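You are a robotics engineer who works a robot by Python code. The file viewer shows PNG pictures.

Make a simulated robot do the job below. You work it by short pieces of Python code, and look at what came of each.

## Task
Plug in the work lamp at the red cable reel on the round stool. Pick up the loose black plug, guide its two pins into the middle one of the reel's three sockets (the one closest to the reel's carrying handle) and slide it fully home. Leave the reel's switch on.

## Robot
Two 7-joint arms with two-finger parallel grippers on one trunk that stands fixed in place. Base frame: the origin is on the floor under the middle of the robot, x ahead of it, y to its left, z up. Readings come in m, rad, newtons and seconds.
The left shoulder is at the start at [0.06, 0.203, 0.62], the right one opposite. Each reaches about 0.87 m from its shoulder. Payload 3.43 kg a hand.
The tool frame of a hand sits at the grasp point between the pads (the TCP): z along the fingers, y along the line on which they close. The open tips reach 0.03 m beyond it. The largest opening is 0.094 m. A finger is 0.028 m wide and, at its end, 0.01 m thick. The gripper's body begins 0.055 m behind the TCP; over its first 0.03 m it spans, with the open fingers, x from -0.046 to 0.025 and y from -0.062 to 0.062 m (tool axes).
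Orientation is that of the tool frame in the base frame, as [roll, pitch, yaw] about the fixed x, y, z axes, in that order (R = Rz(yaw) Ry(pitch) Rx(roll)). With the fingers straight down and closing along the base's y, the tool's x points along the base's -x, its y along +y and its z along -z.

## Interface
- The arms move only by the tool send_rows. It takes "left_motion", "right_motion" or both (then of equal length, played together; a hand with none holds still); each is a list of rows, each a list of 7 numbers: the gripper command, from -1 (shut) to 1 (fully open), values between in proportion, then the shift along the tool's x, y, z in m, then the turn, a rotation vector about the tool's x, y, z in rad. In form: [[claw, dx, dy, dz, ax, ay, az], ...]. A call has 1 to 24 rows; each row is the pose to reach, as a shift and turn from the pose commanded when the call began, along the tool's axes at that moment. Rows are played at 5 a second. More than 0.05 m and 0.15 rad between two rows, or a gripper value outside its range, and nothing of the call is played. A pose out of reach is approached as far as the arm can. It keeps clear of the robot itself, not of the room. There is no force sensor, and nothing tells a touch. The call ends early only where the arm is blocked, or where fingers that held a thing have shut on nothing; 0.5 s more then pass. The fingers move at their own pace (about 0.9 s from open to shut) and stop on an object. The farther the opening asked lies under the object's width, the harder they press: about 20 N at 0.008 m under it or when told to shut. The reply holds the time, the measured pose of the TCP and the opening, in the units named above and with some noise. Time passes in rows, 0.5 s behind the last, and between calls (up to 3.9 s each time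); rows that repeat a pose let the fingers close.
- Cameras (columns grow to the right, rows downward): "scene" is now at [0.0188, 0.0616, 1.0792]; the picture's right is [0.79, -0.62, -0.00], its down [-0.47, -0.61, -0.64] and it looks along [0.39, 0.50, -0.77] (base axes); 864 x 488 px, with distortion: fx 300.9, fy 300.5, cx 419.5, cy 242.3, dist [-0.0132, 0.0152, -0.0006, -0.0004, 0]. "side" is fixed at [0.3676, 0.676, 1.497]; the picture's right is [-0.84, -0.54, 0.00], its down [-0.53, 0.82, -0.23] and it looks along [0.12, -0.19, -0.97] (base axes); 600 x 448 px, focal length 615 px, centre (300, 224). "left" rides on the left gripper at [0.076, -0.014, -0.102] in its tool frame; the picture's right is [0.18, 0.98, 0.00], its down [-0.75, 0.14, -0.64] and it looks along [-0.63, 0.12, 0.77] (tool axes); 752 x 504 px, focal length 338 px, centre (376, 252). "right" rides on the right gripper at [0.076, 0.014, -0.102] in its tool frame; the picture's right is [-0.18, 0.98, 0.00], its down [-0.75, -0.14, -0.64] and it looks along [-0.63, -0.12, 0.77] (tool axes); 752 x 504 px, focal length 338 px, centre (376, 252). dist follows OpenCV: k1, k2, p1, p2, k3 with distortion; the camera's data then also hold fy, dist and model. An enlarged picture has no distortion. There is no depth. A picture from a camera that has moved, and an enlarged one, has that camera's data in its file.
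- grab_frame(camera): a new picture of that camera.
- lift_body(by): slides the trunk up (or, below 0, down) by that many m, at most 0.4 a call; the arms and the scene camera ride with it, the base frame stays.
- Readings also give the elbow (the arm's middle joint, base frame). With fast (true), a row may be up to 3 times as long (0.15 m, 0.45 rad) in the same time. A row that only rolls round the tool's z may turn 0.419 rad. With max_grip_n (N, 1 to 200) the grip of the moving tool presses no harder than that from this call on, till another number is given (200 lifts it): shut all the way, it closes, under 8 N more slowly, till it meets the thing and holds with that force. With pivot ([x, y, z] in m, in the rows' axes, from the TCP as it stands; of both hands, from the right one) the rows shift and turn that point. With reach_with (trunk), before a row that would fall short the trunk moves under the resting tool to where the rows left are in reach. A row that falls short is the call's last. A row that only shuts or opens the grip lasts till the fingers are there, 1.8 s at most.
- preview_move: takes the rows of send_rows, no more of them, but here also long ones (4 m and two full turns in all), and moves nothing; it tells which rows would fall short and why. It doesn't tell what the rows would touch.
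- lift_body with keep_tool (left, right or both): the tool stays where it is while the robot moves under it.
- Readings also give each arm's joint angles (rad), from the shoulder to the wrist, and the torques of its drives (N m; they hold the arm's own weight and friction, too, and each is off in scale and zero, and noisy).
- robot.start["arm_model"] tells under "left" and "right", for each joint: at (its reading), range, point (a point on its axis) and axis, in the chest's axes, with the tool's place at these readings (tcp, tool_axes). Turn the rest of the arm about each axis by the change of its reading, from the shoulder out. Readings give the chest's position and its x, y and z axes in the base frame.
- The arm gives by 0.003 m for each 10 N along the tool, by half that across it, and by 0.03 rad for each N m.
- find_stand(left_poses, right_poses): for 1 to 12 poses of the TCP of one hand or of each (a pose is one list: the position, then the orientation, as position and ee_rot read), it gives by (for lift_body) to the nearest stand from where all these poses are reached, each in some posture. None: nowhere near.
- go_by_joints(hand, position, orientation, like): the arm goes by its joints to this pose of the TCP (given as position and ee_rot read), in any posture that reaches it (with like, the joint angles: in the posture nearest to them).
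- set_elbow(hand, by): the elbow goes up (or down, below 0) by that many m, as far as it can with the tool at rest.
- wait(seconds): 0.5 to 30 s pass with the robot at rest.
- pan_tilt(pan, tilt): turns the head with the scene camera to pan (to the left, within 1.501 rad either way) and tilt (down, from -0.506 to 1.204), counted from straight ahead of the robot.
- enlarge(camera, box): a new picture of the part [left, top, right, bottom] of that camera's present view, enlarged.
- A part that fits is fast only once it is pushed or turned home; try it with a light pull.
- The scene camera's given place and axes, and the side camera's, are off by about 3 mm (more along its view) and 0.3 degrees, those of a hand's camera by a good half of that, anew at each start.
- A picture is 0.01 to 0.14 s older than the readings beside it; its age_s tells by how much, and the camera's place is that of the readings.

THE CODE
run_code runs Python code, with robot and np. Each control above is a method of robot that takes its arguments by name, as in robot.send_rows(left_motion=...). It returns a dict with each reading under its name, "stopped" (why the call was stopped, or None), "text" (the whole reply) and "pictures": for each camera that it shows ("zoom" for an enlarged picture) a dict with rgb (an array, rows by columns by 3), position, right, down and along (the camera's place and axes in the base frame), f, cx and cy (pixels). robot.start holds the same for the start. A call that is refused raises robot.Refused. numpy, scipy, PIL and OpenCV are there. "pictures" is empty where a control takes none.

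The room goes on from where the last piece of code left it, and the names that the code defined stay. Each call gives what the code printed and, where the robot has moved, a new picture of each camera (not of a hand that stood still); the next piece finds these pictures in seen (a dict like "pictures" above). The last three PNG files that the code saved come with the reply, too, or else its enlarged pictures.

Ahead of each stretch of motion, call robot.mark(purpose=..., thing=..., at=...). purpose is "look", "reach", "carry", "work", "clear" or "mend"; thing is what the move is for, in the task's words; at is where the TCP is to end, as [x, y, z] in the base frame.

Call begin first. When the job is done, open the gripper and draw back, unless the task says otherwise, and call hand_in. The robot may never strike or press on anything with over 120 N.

Request:
begin()

```text
The code runs in /workdir/runs/start0.
time: 0.0
left_position: [0.35, 0.3694, 0.8378]
left_ee_rot: [-3.14, -0.002, -3.141]
left_grip_width: 0.0939
left_joint angles: [0.23, -0.138, 0.159, 1.47, -0.335, 1.772, -0.147]
left_joint torques: [-1.85, -5.94, 2.45, -6.79, 0.04, 0.08, 0.03]
left_elbow: [0.0486, 0.3137, 0.9478]
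right_position: [0.3078, 0.0494, 0.8549]
right_ee_rot: [-3.14, -0.002, -3.139]
right_grip_width: 0.0941
right_joint angles: [-0.986, 0.314, 0.021, 1.325, -0.195, 1.798, 0.991]
right_joint torques: [-2.46, -8.6, 1.31, -6.49, -0.03, 0.05, 0.01]
right_elbow: [0.1336, -0.1999, 0.9593]
trunk travel left (down, up): [-0.175, 0.075]
chest position: [0.0011, 0.0006, 0.6191]
chest axes: [[1.0, 0.0004, -0.0014], [-0.0004, 1.0, -0.0011], [0.0014, 0.0011, 1.0]]
head pan, tilt: [0.906, 0.878]
at 0 s; pictures: scene, right, left, side
```

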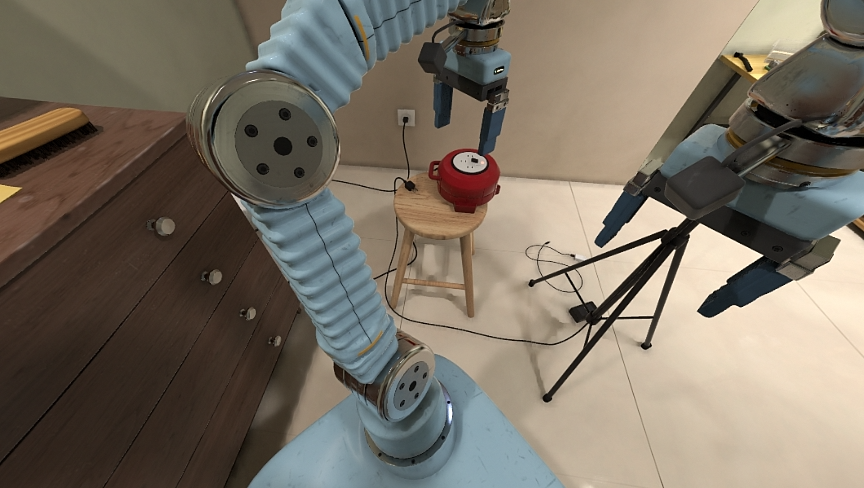

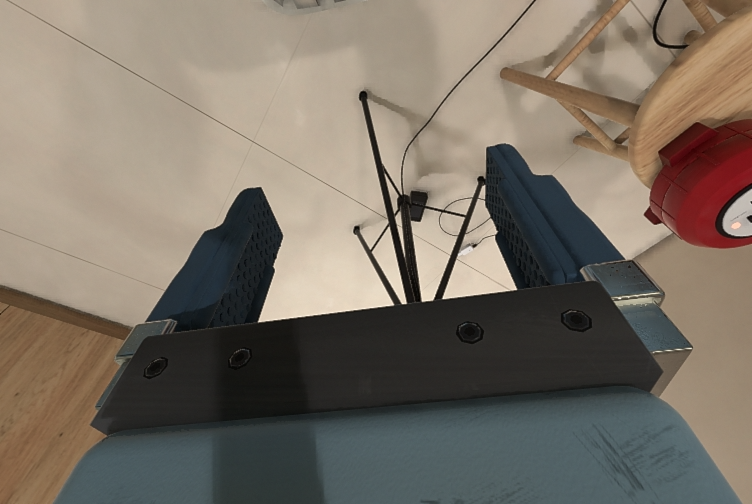

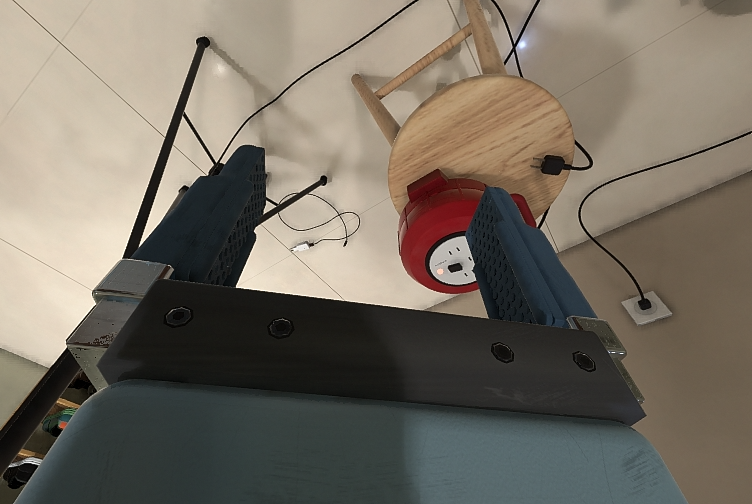

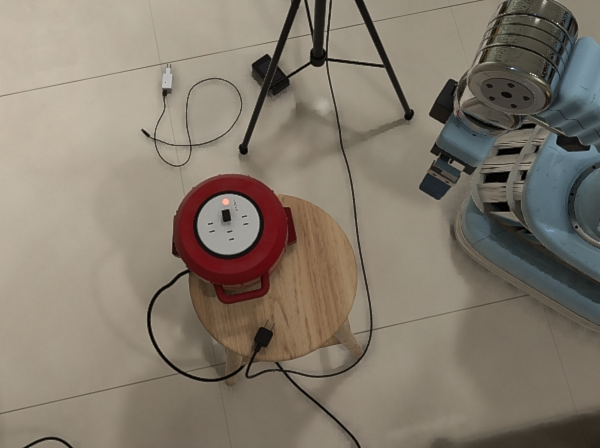

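```python
from PIL import Image
import cv2
print(robot.start.keys())
print(robot.start['arm_model'])
P=robot.start['pictures']
for k,v in P.items():
    print(k,{a:b for a,b in v.items() if a!='rgb'})
z1=robot.enlarge(camera='side',box=[170,170,300,310])['pictures']['zoom']
z2=robot.enlarge(camera='side',box=[225,300,305,380])['pictures']['zoom']
z3=robot.enlarge(camera='scene',box=[385,135,515,235])['pictures']['zoom']
for z in (z1,z2,z3): print(z['rgb'].shape,{a:b for a,b in z.items() if a!='rgb'})
```

```text
dict_keys(['stopped', 'text', 'time', 'left_position', 'left_ee_rot', 'left_grip_width', 'left_joint angles', 'left_joint torques', 'left_elbow', 'right_position', 'right_ee_rot', 'right_grip_width', 'right_joint angles', 'right_joint torques', 'right_elbow', 'trunk travel left (down, up)', 'chest position', 'chest axes', 'head pan, tilt', 'pictures', 'arm_model'])
{'left': {'at': [0.23056, -0.13858, 0.15848, 1.46887, -0.33423, 1.77133, -0.14626], 'range': [[-2.25147, 2.25147], [-1.46608, 2.05949], [-2.56563, 2.56563], [0.03491, 2.56563], [-2.86234, 2.86234], [-2.00713, 2.00713], [-3.00197, 3.00197]], 'point': [[0.0593, 0.1468, -0.1508], [0.0591, 0.2022, 0.0014], [0.0451, 0.234, 0.0983], [0.0486, 0.3123, 0.3283], [0.1382, 0.3376, 0.3825], [0.347, 0.3684, 0.4257], [0.3471, 0.3685, 0.3557]], 'axis': [[-0.0013, 0.3419, 0.9398], [-0.228, 0.9149, -0.3332], [0.1359, -0.3089, -0.9413], [-0.073, 0.9444, -0.3205], [-0.9691, -0.1431, -0.2009], [-0.1463, 0.9892, 0.001], [-0.0016, -0.0012, 1.0]], 'slides': [False, False, False, False, False, False, False], 'tcp': [0.3473, 0.3687, 0.2207], 'tool_axes': [[-1.0, -0.0005, -0.0016], [-0.0005, 1.0, 0.0012], [0.0016, 0.0012, -1.0]]}, 'right': {'at': [-0.98629, 0.31433, 0.02112, 1.3254, -0.196, 1.79699, 0.99117], 'range': [[-2.25147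, 2.25147], [-1.46608, 2.05949], [-2.56563, 2.56563], [0.03491, 2.56563], [-2.86234, 2.86234], [-2.00713, 2.00713], [-3.00197, 3.00197]], 'point': [[0.0593, -0.1478, -0.1511], [0.0591, -0.2035, 0.0009], [0.0766, -0.2122, 0.102], [0.1357, -0.2012, 0.3375], [0.1912, -0.1292, 0.3953], [0.3061, 0.0465, 0.444], [0.3062, 0.0466, 0.374]], 'axis': [[0.0013, 0.3439, -0.939], [-0.8343, 0.5181, 0.1886], [0.1692, -0.085, 0.9819], [-0.8452, 0.5, 0.1889], [0.5329, 0.8154, 0.2261], [-0.837, 0.5473, -0.0008], [0.0017, 0.0012, -1.0]], 'slides': [False, False, False, False, False, False, False], 'tcp': [0.3064, 0.0467, 0.239], 'tool_axes': [[-1.0, -0.0005, -0.0017], [-0.0005, 1.0, 0.0012], [0.0017, 0.0012, -1.0]]}}
scene {'position': array([0.0188, 0.0616, 1.0792]), 'right': array([ 7.876e-01, -6.162e-01, -4.000e-04]), 'down': array([-0.475 , -0.6067, -0.6374]), 'along': array([ 0.3925,  0.5022, -0.7705]), 'f': 300.9, 'cx': 419.5, 'cy': 242.3, 'fy': 300.5, 'dist': array([-0.0132,  0.0152, -0.0006, -0.0004,  0.    ]), 'model': 'radial', 'age_s': 0.027}
right {'position': array([0.2335, 0.0624, 0.9604]), 'right': array([ 0.1831,  0.9831, -0.0012]), 'down': array([ 0.7536, -0.1395,  0.6424]), 'along': array([ 0.6313, -0.1185, -0.7664]), 'f': 337.9, 'cx': 376.0, 'cy': 252.0, 'age_s': 0.04}
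left {'position': array([0.2731, 0.3569, 0.9384]), 'right': array([-1.855e-01,  9.826e-01, -9.000e-04]), 'down': array([0.755 , 0.1431, 0.6399]), 'along': array([ 0.6288,  0.1181, -0.7685]), 'f': 337.9, 'cx': 376.0, 'cy': 252.0, 'age_s': 0.046}
side {'position': array([0.3676, 0.676 , 1.497 ]), 'right': array([-0.8416, -0.5401,  0.    ]), 'down': array([-0.5255,  0.8189, -0.2307]), 'along': array([ 0.1246, -0.1942, -0.973 ]), 'f': 615.4, 'cx': 300.0, 'cy': 224.0, 'age_s': 0.047}
(448, 600, 3) {'position': array([0.3676, 0.676 , 1.497 ]), 'right': array([-0.8416, -0.5401,  0.    ]), 'down': array([-0.5255,  0.8189, -0.2307]), 'along': array([ 0.1246, -0.1942, -0.973 ]), 'f': 1969.4, 'cx': 508.0, 'cy': 172.8, 'age_s': 0.047}
(448, 600, 3) {'position': array([0.3676, 0.676 , 1.497 ]), 'right': array([-0.8416, -0.5401,  0.    ]), 'down': array([-0.5255,  0.8189, -0.2307]), 'along': array([ 0.1246, -0.1942, -0.973 ]), 'f': 3446.4, 'cx': 496.0, 'cy': -425.6, 'age_s': 0.047}
(486, 864, 3) {'position': array([0.0188, 0.0616, 1.0792]), 'right': array([ 7.876e-01, -6.162e-01, -4.000e-04]), 'down': array([-0.475 , -0.6067, -0.6374]), 'along': array([ 0.3925,  0.5022, -0.7705]), 'f': 1458.3, 'cx': 283.6, 'cy': 521.6, 'age_s': 0.027}
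at 0 s; pictures: 002_zoom.png, 003_zoom.png, 004_zoom.png
```

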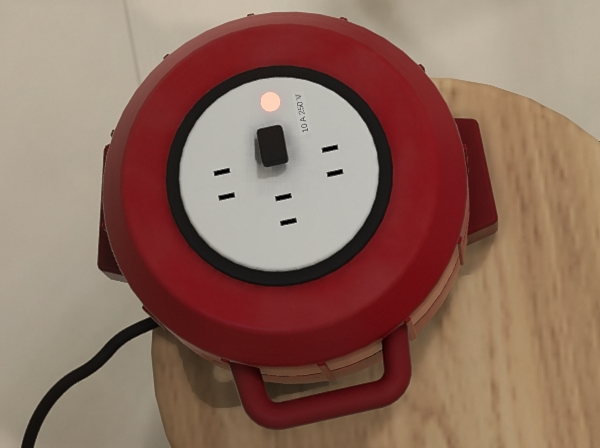

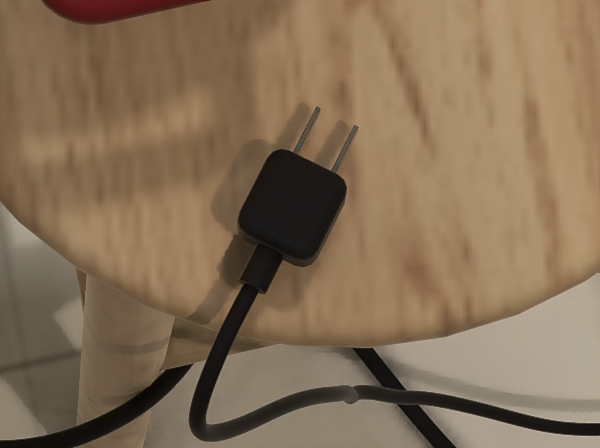

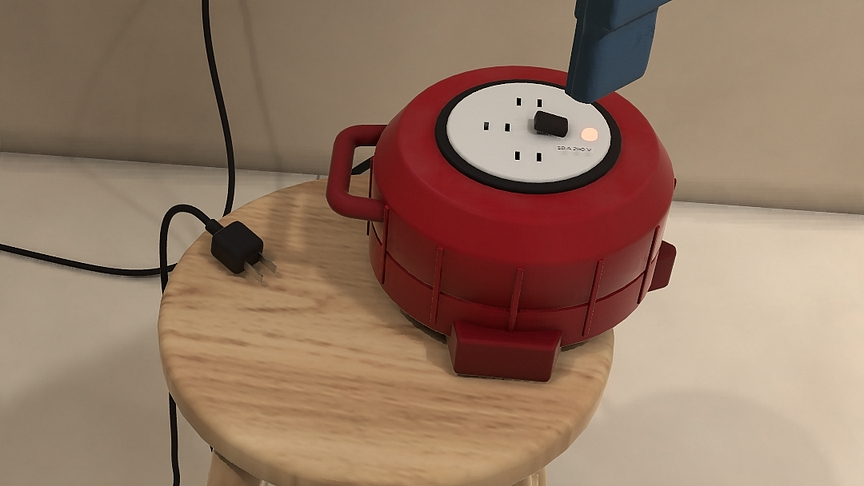

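```python
def save(p,name,scale=1):
    im=Image.fromarray(np.asarray(p['rgb']).astype(np.uint8))
    if scale!=1: im=im.resize((im.width*scale,im.height*scale),Image.LANCZOS)
    im.save(name)
def info(p): return {a:b for a,b in p.items() if a!='rgb'}
sA=robot.enlarge(camera='side',box=[190,190,270,260])['pictures']['zoom']
cA=robot.enlarge(camera='scene',box=[440,142,500,178])['pictures']['zoom']
cB=robot.enlarge(camera='scene',box=[385,168,437,200])['pictures']['zoom']
lB=robot.enlarge(camera='left',box=[510,125,610,195])['pictures']['zoom']
lA=robot.enlarge(camera='left',box=[410,225,510,295])['pictures']['zoom']
for z in (sA,cA,cB,lB,lA): print(z['rgb'].shape,info(z))
```

```text
(448, 600, 3) {'position': array([0.3676, 0.676 , 1.497 ]), 'right': array([-0.8416, -0.5401,  0.    ]), 'down': array([-0.5255,  0.8189, -0.2307]), 'along': array([ 0.1246, -0.1942, -0.973 ]), 'f': 3938.8, 'cx': 748.0, 'cy': 217.6, 'age_s': 0.047}
(486, 864, 3) {'position': array([0.0188, 0.0616, 1.0792]), 'right': array([ 7.876e-01, -6.162e-01, -4.000e-04]), 'down': array([-0.475 , -0.6067, -0.6374]), 'along': array([ 0.3925,  0.5022, -0.7705]), 'f': 4042.5, 'cx': -247.8, 'cy': 1351.5, 'age_s': 0.027}
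(486, 864, 3) {'position': array([0.0188, 0.0616, 1.0792]), 'right': array([ 7.876e-01, -6.162e-01, -4.000e-04]), 'down': array([-0.475 , -0.6067, -0.6374]), 'along': array([ 0.3925,  0.5022, -0.7705]), 'f': 4556.8, 'cx': 560.6, 'cy': 1127.4, 'age_s': 0.027}
(504, 752, 3) {'position': array([0.2731, 0.3569, 0.9384]), 'right': array([-1.855e-01,  9.826e-01, -9.000e-04]), 'down': array([0.755 , 0.1431, 0.6399]), 'along': array([ 0.6288,  0.1181, -0.7685]), 'f': 2433.2, 'cx': -948.8, 'cy': 914.4, 'age_s': 0.046}
(504, 752, 3) {'position': array([0.2731, 0.3569, 0.9384]), 'right': array([-1.855e-01,  9.826e-01, -9.000e-04]), 'down': array([0.755 , 0.1431, 0.6399]), 'along': array([ 0.6288,  0.1181, -0.7685]), 'f': 2433.2, 'cx': -228.8, 'cy': 194.4, 'age_s': 0.046}
at 0 s; pictures: 007_zoom.png, 008_zoom.png, 009_zoom.png
```

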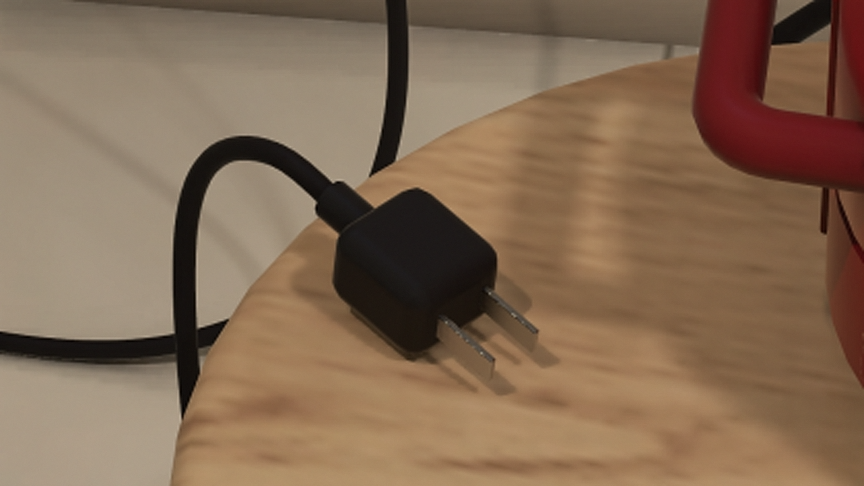

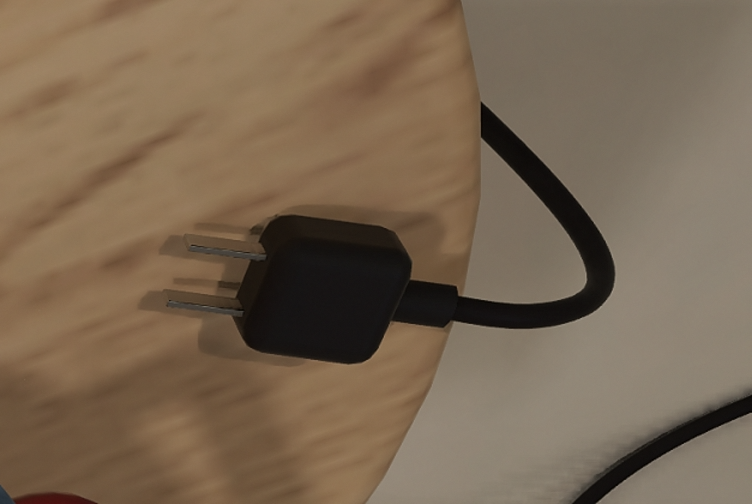

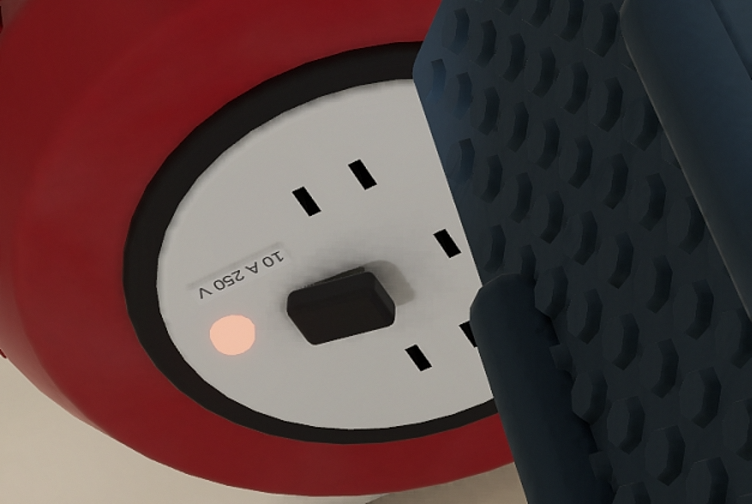

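```python
save(sA,'sA.png');save(cA,'cA.png')
from scipy import ndimage as ndi
def blobs(p,thr=60,amin=30,amax=2500):
    g=np.asarray(p['rgb']).astype(float).mean(2)
    lab,n=ndi.label(g<thr)
    out=[]
    for i in range(1,n+1):
        m=lab==i
        a=m.sum()
        if amin<a<amax:
            ys,xs=np.nonzero(m)
            out.append((round(xs.mean(),2),round(ys.mean(),2),a,cv2.minAreaRect(np.c_[xs,ys].astype(np.float32))[1:]))
    return out
for z in (sA,cA,lA):
    for b in blobs(z,75): print(b)
    print()
```

```text
(np.float64(576.38), np.float64(6.16), np.int64(61), ((16.443004608154297, 4.152274131774902), 48.36646270751953))
(np.float64(391.85), np.float64(168.75), np.int64(313), ((9.638339042663574, 32.05795669555664), 77.90524291992188))
(np.float64(175.49), np.float64(215.45), np.int64(317), ((9.761872291564941, 32.214176177978516), 77.47119140625))
(np.float64(402.0), np.float64(217.53), np.int64(318), ((9.856736183166504, 32.076873779296875), 77.7352294921875))
(np.float64(184.9), np.float64(264.49), np.int64(318), ((9.785497665405273, 32.446651458740234), 78.11134338378906))
(np.float64(298.66), np.float64(265.98), np.int64(319), ((9.87033462524414, 32.3226318359375), 77.47119140625))
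(np.float64(308.83), np.float64(315.43), np.int64(305), ((9.498652458190918, 32.1277961730957), 77.90524291992188))

(np.float64(403.97), np.float64(187.37), np.int64(238), ((21.0, 11.0), 90.0))
(np.float64(461.51), np.float64(191.13), np.int64(253), ((21.0, 11.0), 90.0))
(np.float64(313.91), np.float64(256.87), np.int64(191), ((19.0, 11.0), 90.0))
(np.float64(372.34), np.float64(258.51), np.int64(263), ((21.0, 12.0), 90.0))
(np.float64(399.89), np.float64(336.43), np.int64(279), ((23.0, 12.0), 90.0))
(np.float64(459.76), np.float64(340.5), np.int64(282), ((23.0, 12.0), 90.0))
(np.float64(837.62), np.float64(411.33), np.int64(87), ((25.0, 4.0), 90.0))

(np.float64(361.97), np.float64(174.05), np.int64(389), ((31.243297576904297, 12.902091026306152), 55.304847717285156))
(np.float64(306.15), np.float64(201.03), np.int64(379), ((31.386863708496094, 12.554743766784668), 54.462318420410156))
(np.float64(446.82), np.float64(242.98), np.int64(361), ((29.67646026611328, 12.480752944946289), 56.30992889404297))
(np.float64(418.14), np.float64(357.48), np.int64(319), ((28.945659637451172, 11.741011619567871), 54.462318420410156))
at 0 s; pictures: sA.png, cA.png
```

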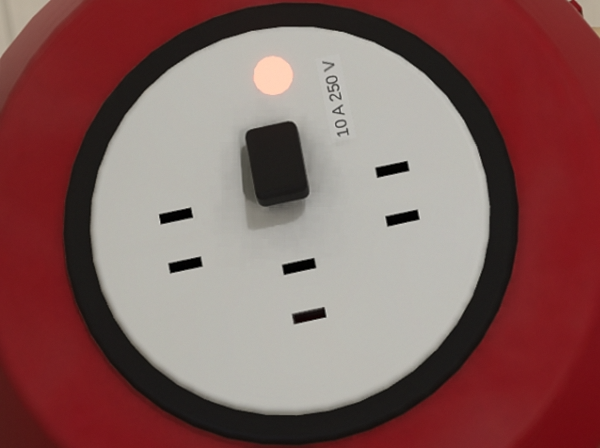

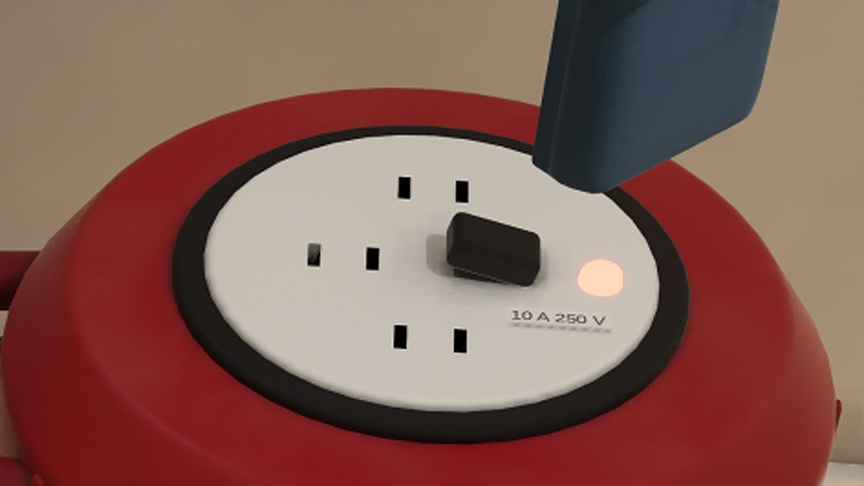

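```python
np.set_printoptions(precision=4,suppress=True,linewidth=160)
def ray(p,u,v):
    d=np.array(p['along'])+np.array(p['right'])*(u-p['cx'])/p['f']+np.array(p['down'])*(v-p['cy'])/p.get('fy',p['f'])
    return np.array(p['position']),d/np.linalg.norm(d)
def proj(p,X):
    d=np.asarray(X)-p['position']
    z=d@p['along']
    return np.stack([p['cx']+p['f']*(d@p['right'])/z,p['cy']+p.get('fy',p['f'])*(d@p['down'])/z],-1)
def tri(obs):
    A=np.zeros((3,3));b=np.zeros(3);rs=[]
    for p,u,v in obs:
        o,d=ray(p,u,v);M=np.eye(3)-np.outer(d,d);A+=M;b+=M@o;rs.append((o,M))
    X=np.linalg.solve(A,b)
    return X,np.array([np.linalg.norm(M@(X-o)) for o,M in rs])
def onz(p,u,v,z):
    o,d=ray(p,u,v);return o+d*(z-o[2])/d[2]
h=.5
S={'near_in':[(sA,391.85,168.75),(cA,459.76,340.5),(lA,306.15,201.03)],
'near_out':[(sA,402,217.53),(cA,399.89,336.43),(lA,361.97,174.05)],
'mid_in':[(sA,298.66,265.98),(cA,372.34,258.51),(lA,446.82,242.98)],
'mid_out':[(sA,308.83,315.43),(cA,313.9,254.7)],
'far_in':[(sA,175.49,215.45),(cA,461.51,191.13),(lA,418.14,357.48)],
'far_out':[(sA,184.9,264.49),(cA,403.97,187.37)]}
for k,o in S.items():
    o=[(p,u+h,v+h) for p,u,v in o]
    print(k,*tri(o), tri(o[:2])[0], tri([o[0],o[-1]])[0])
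# plug blades (top edge ends)
B={'tipA':[(z2,356,126),(cB,494,360),(lB,188,246)],'baseA':[(z2,334,171),(cB,442,317),(lB,264,257)],
'tipB':[(z2,318,107),(cB,537,331),(lB,167,302)],'baseB':[(z2,296,152),(cB,487,289),(lB,242,313)]}
for k,o in B.items(): print(k,*tri(o),tri(o[:2])[0],tri([o[0],o[-1]])[0])
```

```text
near_in [0.568  0.5246 0.5588] [0.0011 0.0024 0.0025] [0.5684 0.5252 0.5606] [0.5689 0.5248 0.5539]
near_out [0.5591 0.5334 0.5587] [0.0011 0.0025 0.0025] [0.5595 0.534  0.5606] [0.56   0.5337 0.5539]
mid_in [0.5737 0.5571 0.5584] [0.0011 0.0025 0.0025] [0.574  0.5576 0.5604] [0.5745 0.5575 0.5537]
mid_out [0.5651 0.5665 0.5604] [0.0013 0.0013] [0.5651 0.5665 0.5604] [0.5651 0.5665 0.5604]
far_in [0.6062 0.563  0.5583] [0.001  0.0026 0.0026] [0.6064 0.5635 0.5604] [0.6072 0.5633 0.5535]
far_out [0.5975 0.5723 0.5604] [0.0012 0.0012] [0.5975 0.5723 0.5604] [0.5975 0.5723 0.5604]
tipA [0.4449 0.6319 0.4606] [0.0019 0.0032 0.0032] [0.4457 0.6328 0.4626] [0.445  0.6333 0.453 ]
baseA [0.443  0.6467 0.4633] [0.0018 0.003  0.0029] [0.4437 0.6475 0.4652] [0.4429 0.6481 0.4566]
tipB [0.4574 0.6334 0.4607] [0.0018 0.0031 0.0032] [0.4581 0.6343 0.4627] [0.4576 0.6348 0.4532]
baseB [0.4556 0.6482 0.4633] [0.0018 0.003  0.0028] [0.4563 0.6489 0.4651] [0.4555 0.6496 0.457 ]
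at 0 s; pictures: none, as the robot has not moved
```

```python
fL=robot.enlarge(camera='left',box=[130,130,330,300])['pictures']['zoom']
fR=robot.enlarge(camera='left',box=[420,170,620,340])['pictures']['zoom']
fS=robot.enlarge(camera='scene',box=[400,60,540,165])['pictures']['zoom']
for z in (fL,fR,fS): print(z['rgb'].shape,info(z))
```

```text
(504, 752, 3) {'position': array([0.2731, 0.3569, 0.9384]), 'right': array([-0.1855,  0.9826, -0.0009]), 'down': array([0.755 , 0.1431, 0.6399]), 'along': array([ 0.6288,  0.1181, -0.7685]), 'f': 1001.9, 'cx': 808.8, 'cy': 361.7, 'age_s': 0.046}
(504, 752, 3) {'position': array([0.2731, 0.3569, 0.9384]), 'right': array([-0.1855,  0.9826, -0.0009]), 'down': array([0.755 , 0.1431, 0.6399]), 'along': array([ 0.6288,  0.1181, -0.7685]), 'f': 1001.9, 'cx': -50.9, 'cy': 243.1, 'age_s': 0.046}
(486, 864, 3) {'position': array([0.0188, 0.0616, 1.0792]), 'right': array([ 0.7876, -0.6162, -0.0004]), 'down': array([-0.475 , -0.6067, -0.6374]), 'along': array([ 0.3925,  0.5022, -0.7705]), 'f': 1387.1, 'cx': 198.3, 'cy': 843.1, 'age_s': 0.027}
at 0 s; pictures: 010_zoom.png, 011_zoom.png, 012_zoom.png
```

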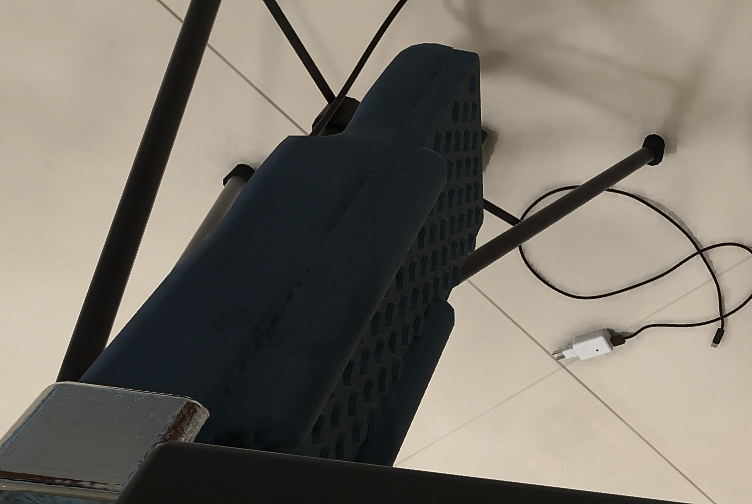

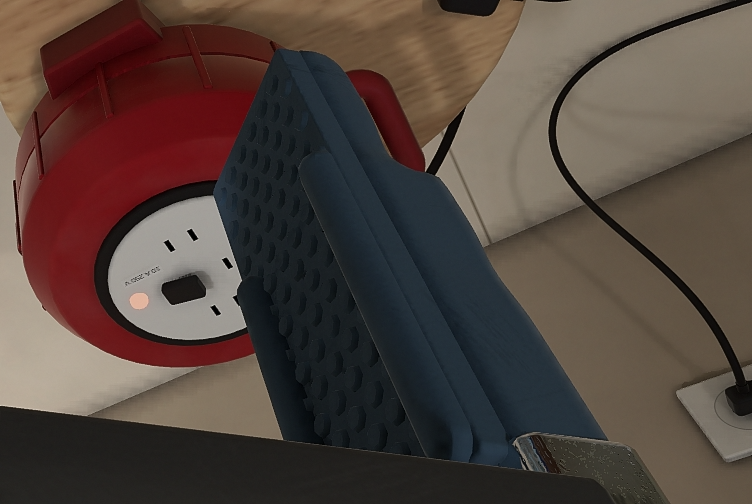

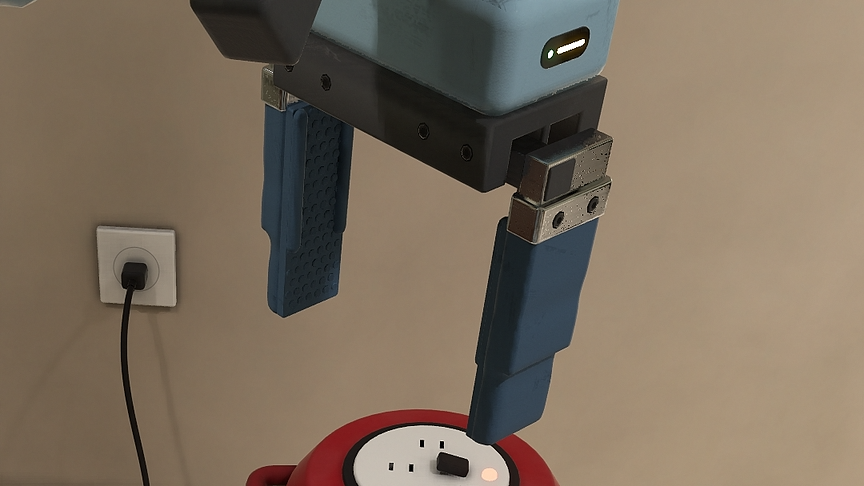

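```python
gS=robot.enlarge(camera='side',box=[390,70,540,210])['pictures']['zoom']
gR=robot.enlarge(camera='scene',box=[580,110,864,330])['pictures']['zoom']
rA=robot.enlarge(camera='right',box=[632,160,752,260])['pictures']['zoom']
for z in (gS,gR,rA): print(z['rgb'].shape,info(z))
```

```text
(448, 600, 3) {'position': array([0.3676, 0.676 , 1.497 ]), 'right': array([-0.8416, -0.5401,  0.    ]), 'down': array([-0.5255,  0.8189, -0.2307]), 'along': array([ 0.1246, -0.1942, -0.973 ]), 'f': 1969.4, 'cx': -228.0, 'cy': 492.8, 'age_s': 0.047}
(486, 864, 3) {'position': array([0.0188, 0.0616, 1.0792]), 'right': array([ 0.7876, -0.6162, -0.0004]), 'down': array([-0.475 , -0.6067, -0.6374]), 'along': array([ 0.3925,  0.5022, -0.7705]), 'f': 662.6, 'cx': -107.9, 'cy': 292.1, 'age_s': 0.027}
(504, 752, 3) {'position': array([0.2335, 0.0624, 0.9604]), 'right': array([ 0.1831,  0.9831, -0.0012]), 'down': array([ 0.7536, -0.1395,  0.6424]), 'along': array([ 0.6313, -0.1185, -0.7664]), 'f': 1703.3, 'cx': -1143.0, 'cy': 463.7, 'age_s': 0.04}
at 0 s; pictures: 013_zoom.png, 014_zoom.png, 015_zoom.png
```

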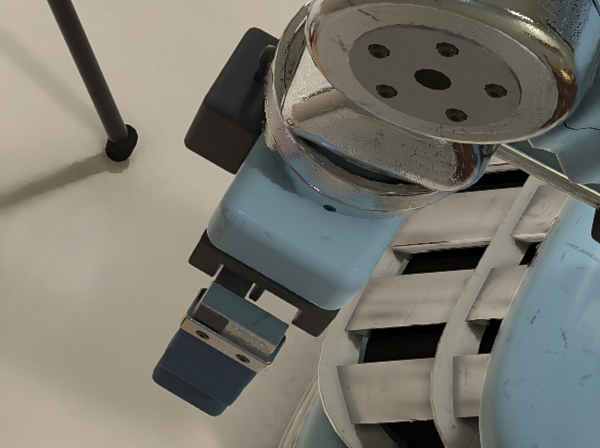

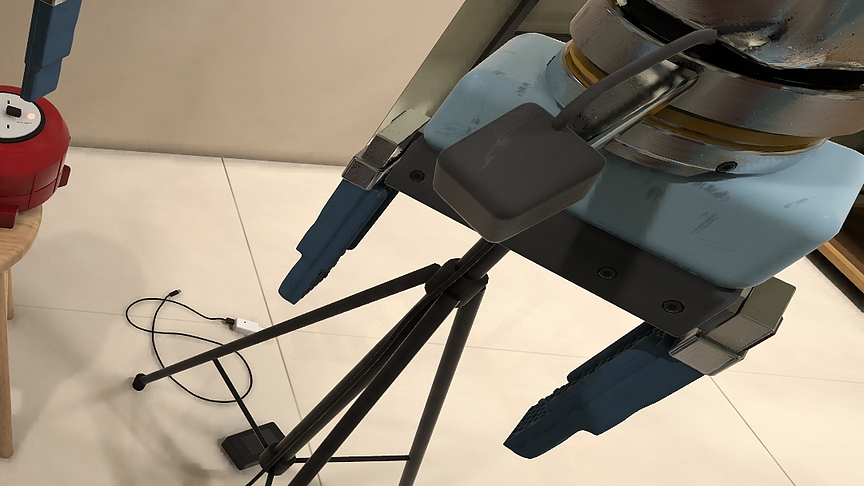

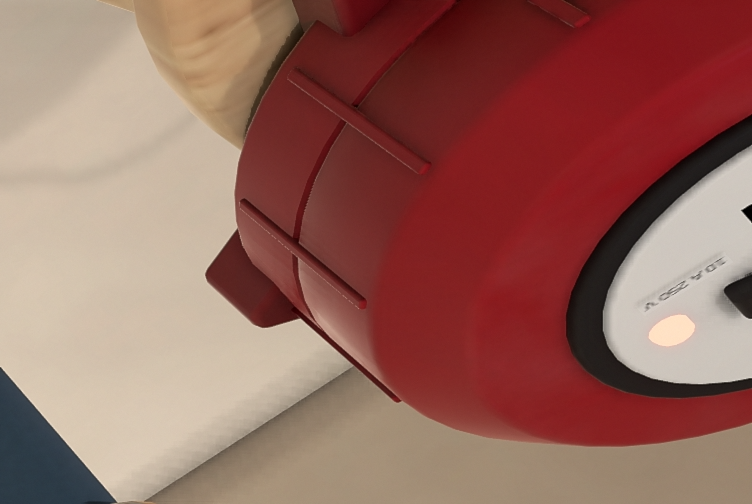

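```python
from scipy.spatial.transform import Rotation as Rot
from scipy.optimize import least_squares
def Rm(r): return Rot.from_euler('xyz',r).as_matrix()
st=robot.start
p0=np.array(st['left_position']);R0=Rm(st['left_ee_rot'])
def totool(p,pos,R):
    q=dict(p);q['position']=R.T@(p['position']-pos)
    for k in('right','down','along'):q[k]=R.T@p[k]
    return q
print(info(totool(fL,p0,R0)))
print(info(totool(P['right'],np.array(st['right_position']),Rm(st['right_ee_rot']))))
def onplane(p,u,v,n,c):
    o,d=ray(p,u,v);n=np.array(n,float);return o+d*(c-o@n)/(d@n)
tL=totool(fL,p0,R0);tR=totool(fR,p0,R0);tS=totool(fS,p0,R0)
for uv in [(479,54),(483,215),(445,165),(452,305)]: print('L',uv,onplane(tL,*uv,[0,1,0],-.047))
for uv in [(277,49),(214,192),(300,165),(240,285)]: print('R',uv,onplane(tR,*uv,[0,1,0],.047))
for uv in [(283,317),(339,294),(300,248),(345,230)]: print('S',uv,onplane(tS,*uv,[0,1,0],.047))
print(tri([(tR,277,49),(tS,283,317)]),tri([(tR,214,192),(tS,339,294)]),tri([(tL,479,54),(tS,466,436)]))
# lamp led
print(tri([(sA,273.5,75.5),(cA,600,278),(lA,233,335),(rA,672,330)]))
# switch top corners on the socket side
print(tri([(sA,307,190),(cA,449,240),(lA,374,270)]))
print(tri([(sA,260,199),(cA,457,212),(lA,396,308)]))
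# repeat grabs to see the noise of the camera's place
for i in range(4):
    r=robot.grab_frame(camera='left');print(r.keys(),info(r['pictures']['left']))
```

```text
{'position': array([ 0.0771, -0.0126, -0.1004]), 'right': array([ 0.1849,  0.9827, -0.0003]), 'down': array([-0.7538,  0.1416, -0.6416]), 'along': array([-0.6304,  0.1189,  0.7671]), 'f': 1001.9, 'cx': 808.8, 'cy': 361.7, 'age_s': 0.046}
{'position': array([ 0.0745,  0.013 , -0.1054]), 'right': array([-0.1857,  0.9826, -0.0007]), 'down': array([-0.7519, -0.1425, -0.6437]), 'along': array([-0.6325, -0.1189,  0.7653]), 'f': 337.9, 'cx': 376.0, 'cy': 252.0, 'age_s': 0.04}
L (479, 54) [ 0.0134 -0.047   0.0332]
L (483, 215) [-0.013  -0.047   0.0333]
L (445, 165) [ 0.006  -0.047   0.0152]
L (452, 305) [-0.0169 -0.047   0.0152]
R (277, 49) [0.0159 0.047  0.0282]
R (214, 192) [-0.01    0.047   0.0279]
R (300, 165) [0.0103 0.047  0.0073]
R (240, 285) [-0.0113  0.047   0.0071]
S (283, 317) [0.0141 0.047  0.0286]
S (339, 294) [-0.0135  0.047   0.0289]
S (300, 248) [0.0077 0.047  0.0044]
S (345, 230) [-0.0139  0.047   0.0044]
(array([0.0155, 0.0464, 0.0279]), array([0.0007, 0.0007])) (array([-0.0117,  0.0468,  0.0286]), array([0.0012, 0.0012])) (array([ 0.0141, -0.0466,  0.0301]), array([0.0008, 0.0008]))
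(array([0.606 , 0.5207, 0.5605]), array([0.0013, 0.0018, 0.0032, 0.0018]))
(array([0.5796, 0.5417, 0.5671]), array([0.0013, 0.0041, 0.005 ]))
(array([0.5888, 0.5494, 0.5664]), array([0.001 , 0.004 , 0.0043]))
dict_keys(['stopped', 'text', 'taken', 'pictures']) {'position': array([0.2731, 0.3569, 0.9384]), 'right': array([-0.1855,  0.9826, -0.0009]), 'down': array([0.755 , 0.1431, 0.6399]), 'along': array([ 0.6288,  0.1181, -0.7685]), 'f': 337.9, 'cx': 376.0, 'cy': 252.0, 'age_s': 0.046}
dict_keys(['stopped', 'text', 'taken', 'pictures']) {'position': array([0.2731, 0.3569, 0.9384]), 'right': array([-0.1855,  0.9826, -0.0009]), 'down': array([0.755 , 0.1431, 0.6399]), 'along': array([ 0.6288,  0.1181, -0.7685]), 'f': 337.9, 'cx': 376.0, 'cy': 252.0, 'age_s': 0.046}
dict_keys(['stopped', 'text', 'taken', 'pictures']) {'position': array([0.2731, 0.3569, 0.9384]), 'right': array([-0.1855,  0.9826, -0.0009]), 'down': array([0.755 , 0.1431, 0.6399]), 'along': array([ 0.6288,  0.1181, -0.7685]), 'f': 337.9, 'cx': 376.0, 'cy': 252.0, 'age_s': 0.046}
dict_keys(['stopped', 'text', 'taken', 'pictures']) {'position': array([0.2731, 0.3569, 0.9384]), 'right': array([-0.1855,  0.9826, -0.0009]), 'down': array([0.755 , 0.1431, 0.6399]), 'along': array([ 0.6288,  0.1181, -0.7685]), 'f': 337.9, 'cx': 376.0, 'cy': 252.0, 'age_s': 0.046}
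at 0 s; pictures: none, as the robot has not moved
```

```python
def zoom(cam,u,v,k=6):
    W,H={'left':(752,504),'right':(752,504),'side':(600,448),'scene':(864,488)}[cam]
    w,hh=W/k/2,H/k/2
    u=min(max(u,w),W-w);v=min(max(v,hh),H-hh)
    return robot.enlarge(camera=cam,box=[int(round(u-w)),int(round(v-hh)),int(round(u+w)),int(round(v+hh))])['pictures']['zoom']
def bright(p,g=0.55):
    return (255*(np.asarray(p['rgb'])/255.)**g).astype(np.uint8)
kL=zoom('left',255,190,4);kR=zoom('left',490,230,4);kS=zoom('scene',468,125,6)
for n,z in (('kL',kL),('kR',kR),('kS',kS)):
    Image.fromarray(bright(z)).save(n+'.png');print(info(z))
```

```text
{'position': array([0.2731, 0.3569, 0.9384]), 'right': array([-0.1855,  0.9826, -0.0009]), 'down': array([0.755 , 0.1431, 0.6399]), 'along': array([ 0.6288,  0.1181, -0.7685]), 'f': 1351.8, 'cx': 860.0, 'cy': 500.0, 'age_s': 0.046}
{'position': array([0.2731, 0.3569, 0.9384]), 'right': array([-0.1855,  0.9826, -0.0009]), 'down': array([0.755 , 0.1431, 0.6399]), 'along': array([ 0.6288,  0.1181, -0.7685]), 'f': 1351.8, 'cx': -80.0, 'cy': 340.0, 'age_s': 0.046}
{'position': array([0.0188, 0.0616, 1.0792]), 'right': array([ 0.7876, -0.6162, -0.0004]), 'down': array([-0.475 , -0.6067, -0.6374]), 'along': array([ 0.3925,  0.5022, -0.7705]), 'f': 1774.9, 'cx': 144.9, 'cy': 937.0, 'age_s': 0.027}
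at 0 s; pictures: kL.png, kR.png, kS.png
```

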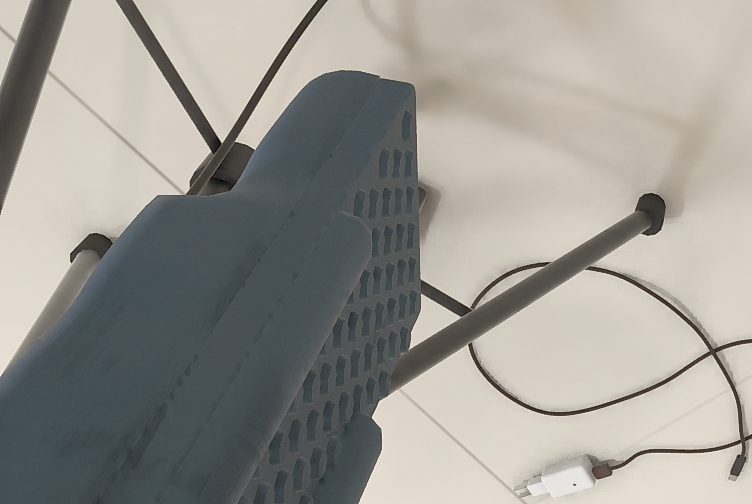

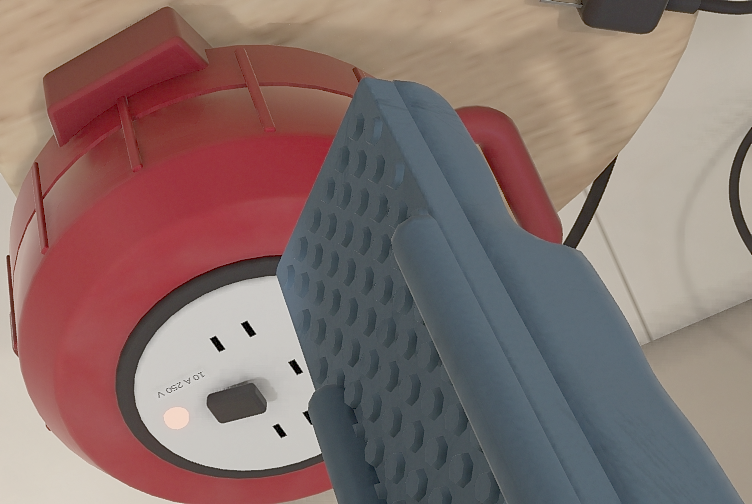

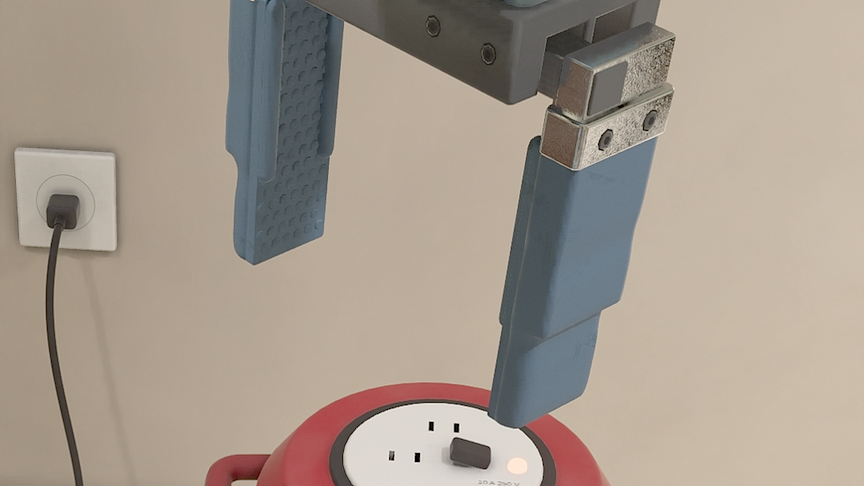

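```python
def adj(p,c):
    q=dict(p);R=Rot.from_rotvec(c[3:]).as_matrix()
    q['position']=p['position']+c[:3]
    for k in('right','down','along'):q[k]=R@p[k]
    return q
def camname(p):
    for k in P:
        if np.allclose(P[k]['position'],p['position'],atol=1e-3): return k
pts={k:[(p,u+h,v+h) for p,u,v in o] for k,o in S.items()}
pts.update(B)
pts['led']=[(sA,273.5,75.5),(cA,600,278),(lA,233,335)]
pts['foot1']=[(P['side'],409,115),(P['scene'],547.5,398),(P['left'],203,42.5)]
pts['foot2']=[(P['side'],243.5,149.5),(P['scene'],531.5,283.5),(kL,651,214)]
pts['usb']=[(P['side'],141.5,128.5),(P['scene'],550,241),(kL,733,479)]
# undistort full scene pixels
K=np.array([[300.9,0,419.5],[0,300.5,242.3],[0,0,1]])
for k,o in pts.items():
    for i,(p,u,v) in enumerate(o):
        if 'dist' in p:
            uu=cv2.undistortPoints(np.array([[[u,v]]],float),K,p['dist'],P=K)[0,0];o[i]=(p,*uu)
names=list(pts);cams=['left','scene','side']
X0=np.array([tri(pts[k])[0] for k in names])
fing=[((1,-1),[(kL,414,84),(kS,488,416)]),((-1,-1),[(kL,420,304)]),((1,1),[(kR,362,79),(kS,253,265)]),((-1,1),[(kR,277,272),(kS,324,236)])]
ptool=np.array([0.3492,0.370,0.8377])
def res(x):
    c={k:x[6*i:6*i+6] for i,k in enumerate(cams)}
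    dt=x[18:21];w,zt,yo=x[21:24];X=x[24:].reshape(-1,3)
    r=[]
    for k,s in zip(cams,(.6,1,1)):
        r+=list(c[k][:3]/(.0025*s))+list(c[k][3:]/(.004*s))
    r+=list(dt/.001)+[(w-.0135)/.001,(zt-.030)/.001,(yo-.047)/.0005]
    def pe(p,u,v,Xp,s=.3):
        n=camname(p);return list((proj(adj(p,c[n]),Xp)-[u,v])/(p['f']/P[n]['f'])/s)
    for k,Xp in zip(names,X):
        for p,u,v in pts[k]: r+=pe(p,u,v,Xp,1.0 if k[:3] in('foo','usb') else .25)
    for (sx,sy),o in fing:
        for p,u,v in o: r+=pe(p,u,v,ptool+dt+R0@[sx*w,sy*yo,zt],.5)
    for k in('foot1','foot2','usb'): r.append((X[names.index(k)][2]-{'usb':.003}.get(k,.012))/.005)
    return np.array(r)
x0=np.r_[np.zeros(21),.0135,.03,.047,X0.ravel()]
sol=least_squares(res,x0,x_scale=.001);x=sol.x
cov=np.linalg.inv(sol.jac.T@sol.jac);sd=np.sqrt(np.diag(cov))
print(sol.cost,len(sol.fun));C={k:x[6*i:6*i+6] for i,k in enumerate(cams)};print(C,x[18:24])
W=dict(zip(names,x[24:].reshape(-1,3)))
for k,s in zip(names,sd[24:].reshape(-1,3)):print(k,W[k],s)
pS=zoom('side',265,335,7);pC=zoom('scene',410,185,12);pL=zoom('left',552,165,9)
for n,z in (('pS',pS),('pC',pC),('pL',pL)):
    Image.fromarray(bright(z,.45)).save(n+'.png');print(info(z))
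```

```text
7.379579621306255 121
{'left': array([ 0.0003, -0.0002,  0.0002,  0.0015, -0.002 ,  0.001 ]), 'scene': array([-0.0017, -0.0007,  0.0033, -0.0042,  0.004 ,  0.0005]), 'side': array([ 0.0001, -0.0008, -0.0023, -0.0012, -0.0002,  0.0019])} [ 0.0001  0.0003 -0.0003  0.0133  0.0303  0.0474]
near_in [0.5683 0.5243 0.5573] [0.0016 0.0013 0.0018]
near_out [0.5593 0.5331 0.5572] [0.0015 0.0013 0.0018]
mid_in [0.5738 0.5568 0.5571] [0.0016 0.0013 0.0018]
mid_out [0.5648 0.5656 0.557 ] [0.0016 0.0013 0.0019]
far_in [0.6063 0.5627 0.557 ] [0.0016 0.0013 0.0018]
far_out [0.5974 0.5715 0.5568] [0.0016 0.0014 0.002 ]
tipA [0.4448 0.6318 0.458 ] [0.0014 0.0015 0.0022]
baseA [0.4428 0.6465 0.4613] [0.0014 0.0016 0.0022]
tipB [0.4573 0.6333 0.4582] [0.0015 0.0015 0.0022]
baseB [0.4553 0.648  0.4615] [0.0015 0.0016 0.0022]
led [0.606  0.5205 0.5583] [0.0017 0.0013 0.0018]
foot1 [ 0.4789 -0.018   0.0129] [0.0026 0.0027 0.0043]
foot2 [0.7856 0.2921 0.012 ] [0.0034 0.0026 0.0044]
usb [1.0409 0.3861 0.0038] [0.0043 0.0029 0.0044]
{'position': array([0.3676, 0.676 , 1.497 ]), 'right': array([-0.8416, -0.5401,  0.    ]), 'down': array([-0.5255,  0.8189, -0.2307]), 'along': array([ 0.1246, -0.1942, -0.973 ]), 'f': 4293.7, 'cx': 544.2, 'cy': -550.4, 'age_s': 0.047}
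{'position': array([0.0188, 0.0616, 1.0792]), 'right': array([ 0.7876, -0.6162, -0.0004]), 'down': array([-0.475 , -0.6067, -0.6374]), 'along': array([ 0.3925,  0.5022, -0.7705]), 'f': 3606.6, 'cx': 545.5, 'cy': 931.3, 'age_s': 0.027}
{'position': array([0.2731, 0.3569, 0.9384]), 'right': array([-0.1855,  0.9826, -0.0009]), 'down': array([0.755 , 0.1431, 0.6399]), 'along': array([ 0.6288,  0.1181, -0.7685]), 'f': 3025.4, 'cx': -1199.6, 'cy': 1030.9, 'age_s': 0.046}
at 0 s; pictures: pS.png, pC.png, pL.png
```

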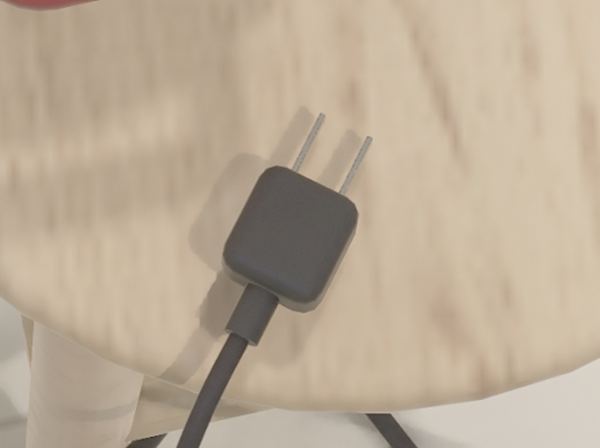

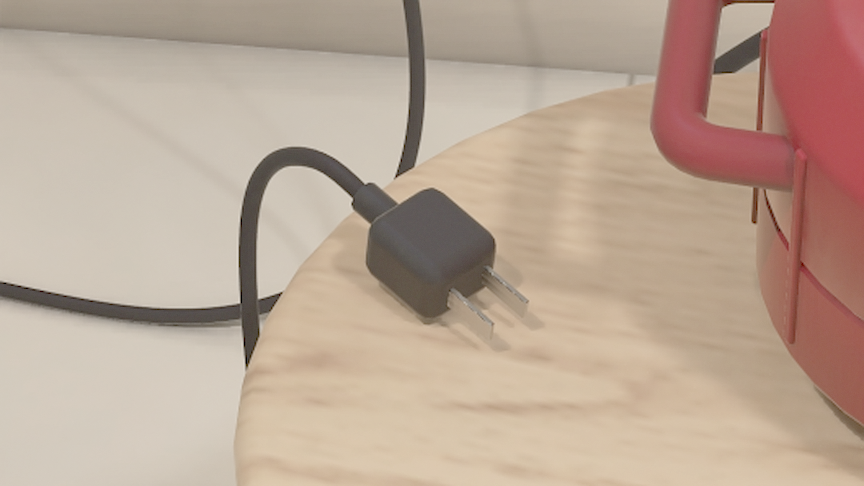

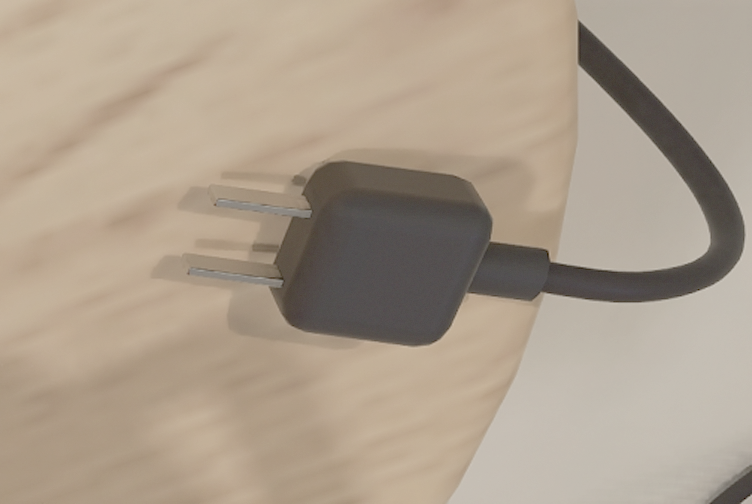

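```python
def A(p): return adj(p,C[camname(p)])
def sdf_box(Q,c,hs,r):
    q=np.abs(Q-c)-(np.array(hs)-r)
    return np.linalg.norm(np.maximum(q,0),axis=-1)+np.minimum(q.max(-1),0)-r
def sil(p,uv,O,R,c,hs,r):
    out=[]
    for u,v in uv:
        o,d=ray(p,u,v);o=R.T@(o-O);d=R.T@d
        t0=(c-o)@d;ts=t0+np.linspace(-.025,.025,501)
        out.append(sdf_box(o+ts[:,None]*d,c,hs,r).min())
    return np.array(out)
# plug frame: x=thickness(up), y=spacing, z=pins
silpts=[(pS,[(262,175),(250,200),(235,227),(223,255),(229,271),(243,283),(285,307),(303,312),(320,302),(335,275),(350,245),(358,218),(352,202),(320,184),(303,175),(278,166)]),
(pC,[(370,228),(367,262),(378,280),(400,300),(425,317),(443,312),(470,295),(495,245),(490,233),(465,211),(440,191),(425,189),(405,200)]),
(pL,[(340,161),(400,168),(455,175),(475,187),(491,215),(489,240),(460,312),(445,336),(420,346),(360,340),(305,332),(285,317),(272,293),(285,237),(310,178),(322,166)])]
kp=[(pS,370,137,(1,-1,1)),(pS,323,114,(1,1,1)),(pC,493,324,(1,-1,1)),(pC,528,301,(1,1,1)),(pC,491.5,339,(-1,-1,1)),(pC,526,316,(-1,1,1)),
(pL,215,202,(1,-1,1)),(pL,189,272,(1,1,1)),(pL,208,188,(-1,-1,1)),(pL,181,257,(-1,1,1)),(pL,311,214,(1,-1,0)),(pL,283,284,(1,1,0)),(pC,451,289,(1,-1,0)),(pC,487,267,(1,1,0))]
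axp=[(pS,243,333),(pC,363,194),(pL,545,276)]
a0=W['tipA']-W['baseA'];a0/=np.linalg.norm(a0);s0=W['tipB']-W['tipA'];s0-=a0*(s0@a0);s0/=np.linalg.norm(s0)
Rp0=np.c_[np.cross(s0,a0),s0,a0];print(Rp0)
if Rp0[2,0]<0: Rp0=np.c_[-Rp0[:,0],-s0,a0];sg=-1
else: sg=1
O0=(W['baseA']+W['baseB'])/2-Rp0[:,0]*.003
def resp(x):
    O=O0+x[:3];R=Rp0@Rot.from_rotvec(x[3:6]).as_matrix();T,Wd,L,r,bl,bw,sl=x[6:13]
    out=[]
    for p,uv in silpts: out+=list(sil(A(p),uv,O,R,np.array([0,0,-L/2]),[T/2,Wd/2,L/2],r))
    for p,u,v,(i,j,k) in kp:
        X=O+R@[i*bw/2,sg*j*.00635,k*bl];o,d=ray(A(p),u,v);out+=list(np.cross(X-o,d))
    for p,u,v in axp:
        X=O+R@[0,0,-sl];o,d=ray(A(p),u,v);out+=list(np.cross(X-o,d))
    return np.array(out)*1000
s=least_squares(resp,np.r_[np.zeros(6),.018,.023,.026,.004,.016,.0063,.038],x_scale=.001,diff_step=None)
print(s.x,np.std(s.fun));Op=O0+s.x[:3];Rp=Rp0@Rot.from_rotvec(s.x[3:6]).as_matrix();print(Op,Rp,np.degrees(np.arcsin(Rp[2])))
PT,PW,PL,Pr,BL,BW,SL=s.x[6:13]
print('low front edge',(Op+Rp@[-PT/2+Pr,0,-Pr])[2]-Pr,'box corner',Op+Rp@[-PT/2,0,0],'tip low',Op+Rp@[-BW/2,0,BL])
# switch
Sc=(W['mid_in']+W['mid_out'])/2;Sc[2]=.557
ur=(W['near_in']+W['mid_in']+W['far_in']-W['near_out']-W['mid_out']-W['far_out']);ur[2]=0;ur/=np.linalg.norm(ur)
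ut=(W['far_in']+W['far_out']-W['near_in']-W['near_out']);ut[2]=0;ut/=np.linalg.norm(ut);print(Sc,ur,ut)
for n,o in {'near corner':[(sA,305,192),(cA,451,241),(lA,373,272)],'far corner':[(sA,261,201),(cA,457,214),(lA,394,310)],'low near':[(sA,293,124),(cA,534,262),(lA,291,296)]}.items():
    X,e=tri([(A(p),u,v) for p,u,v in o]);print(n,(X-Sc)@ur,(X-Sc)@ut,X[2]-Sc[2],e)
# slot sizes
for uv in [(282.5,264.5),(314,258),(316,268.5),(284.5,275)]:
    X=onz(A(sA),*uv,.557);print((X-Sc)@ur,(X-Sc)@ut)
# stool rim
rimS=[(357,265),(350,305),(325,342),(290,360),(255,361),(215,340),(193,305),(320,208),(345,235)]
for z in(.448,):
    Q=np.array([onz(A(P['side']),u,v,z) for u,v in rimS]);M=np.c_[2*Q[:,:2],np.ones(len(Q))];c=np.linalg.lstsq(M,(Q[:,:2]**2).sum(1),rcond=None)[0];print(c[:2],np.sqrt(c[2]+c[:2]@c[:2]))
for n,o in {'handle near':[(z1,392,385),(z3,338,200)],'handle far':[(z1,262,415),(z3,348,136)]}.items(): print(n,tri([(A(p),u,v) for p,u,v in o]))
```

```text
[[-0.0102  0.9914  0.1302]
 [ 0.2118  0.1294 -0.9687]
 [-0.9773  0.0177 -0.2114]]
[ 0.      0.0004  0.0003 -0.0015  0.0228 -0.006   0.0204  0.0259  0.0279  0.0059  0.0158  0.0057  0.0399] 0.25751546974826345
[0.449  0.6483 0.4587] [[ 0.0132 -0.9916  0.129 ]
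 [-0.1889 -0.1292 -0.9735]
 [ 0.9819 -0.0115 -0.189 ]] [ 79.0845  -0.6599 -10.895 ]
low front edge 0.44971967803171103 box corner [0.4489 0.6502 0.4487] tip low [0.451  0.6334 0.453 ]
[0.5693 0.5612 0.557 ] [ 0.7117 -0.7025  0.    ] [0.7039 0.7103 0.    ]
near corner 0.021631431766968606 -0.0059906934850808185 0.008113887300269296 [0.0008 0.0016 0.0023]
far corner 0.02245990870302245 0.005209367976892279 0.007864930569716377 [0.0002 0.0012 0.0014]
low near 0.03978950657993602 -0.006170641384862938 0.00446665769124821 [0.0011 0.0016 0.0023]
0.0077380166697588425 0.0038868943017153243
0.0076620048100763645 -0.003929037157641399
0.004977344157346389 -0.003904200135902713
0.00505436974834965 0.003906776322674749
[0.4935 0.5668] 0.1445489886703969
handle near (array([0.4824, 0.6022, 0.5196]), array([0.0007, 0.0007]))
handle far (array([0.5287, 0.6492, 0.5185]), array([0.0004, 0.0004]))
at 0 s; pictures: none, as the robot has not moved
```

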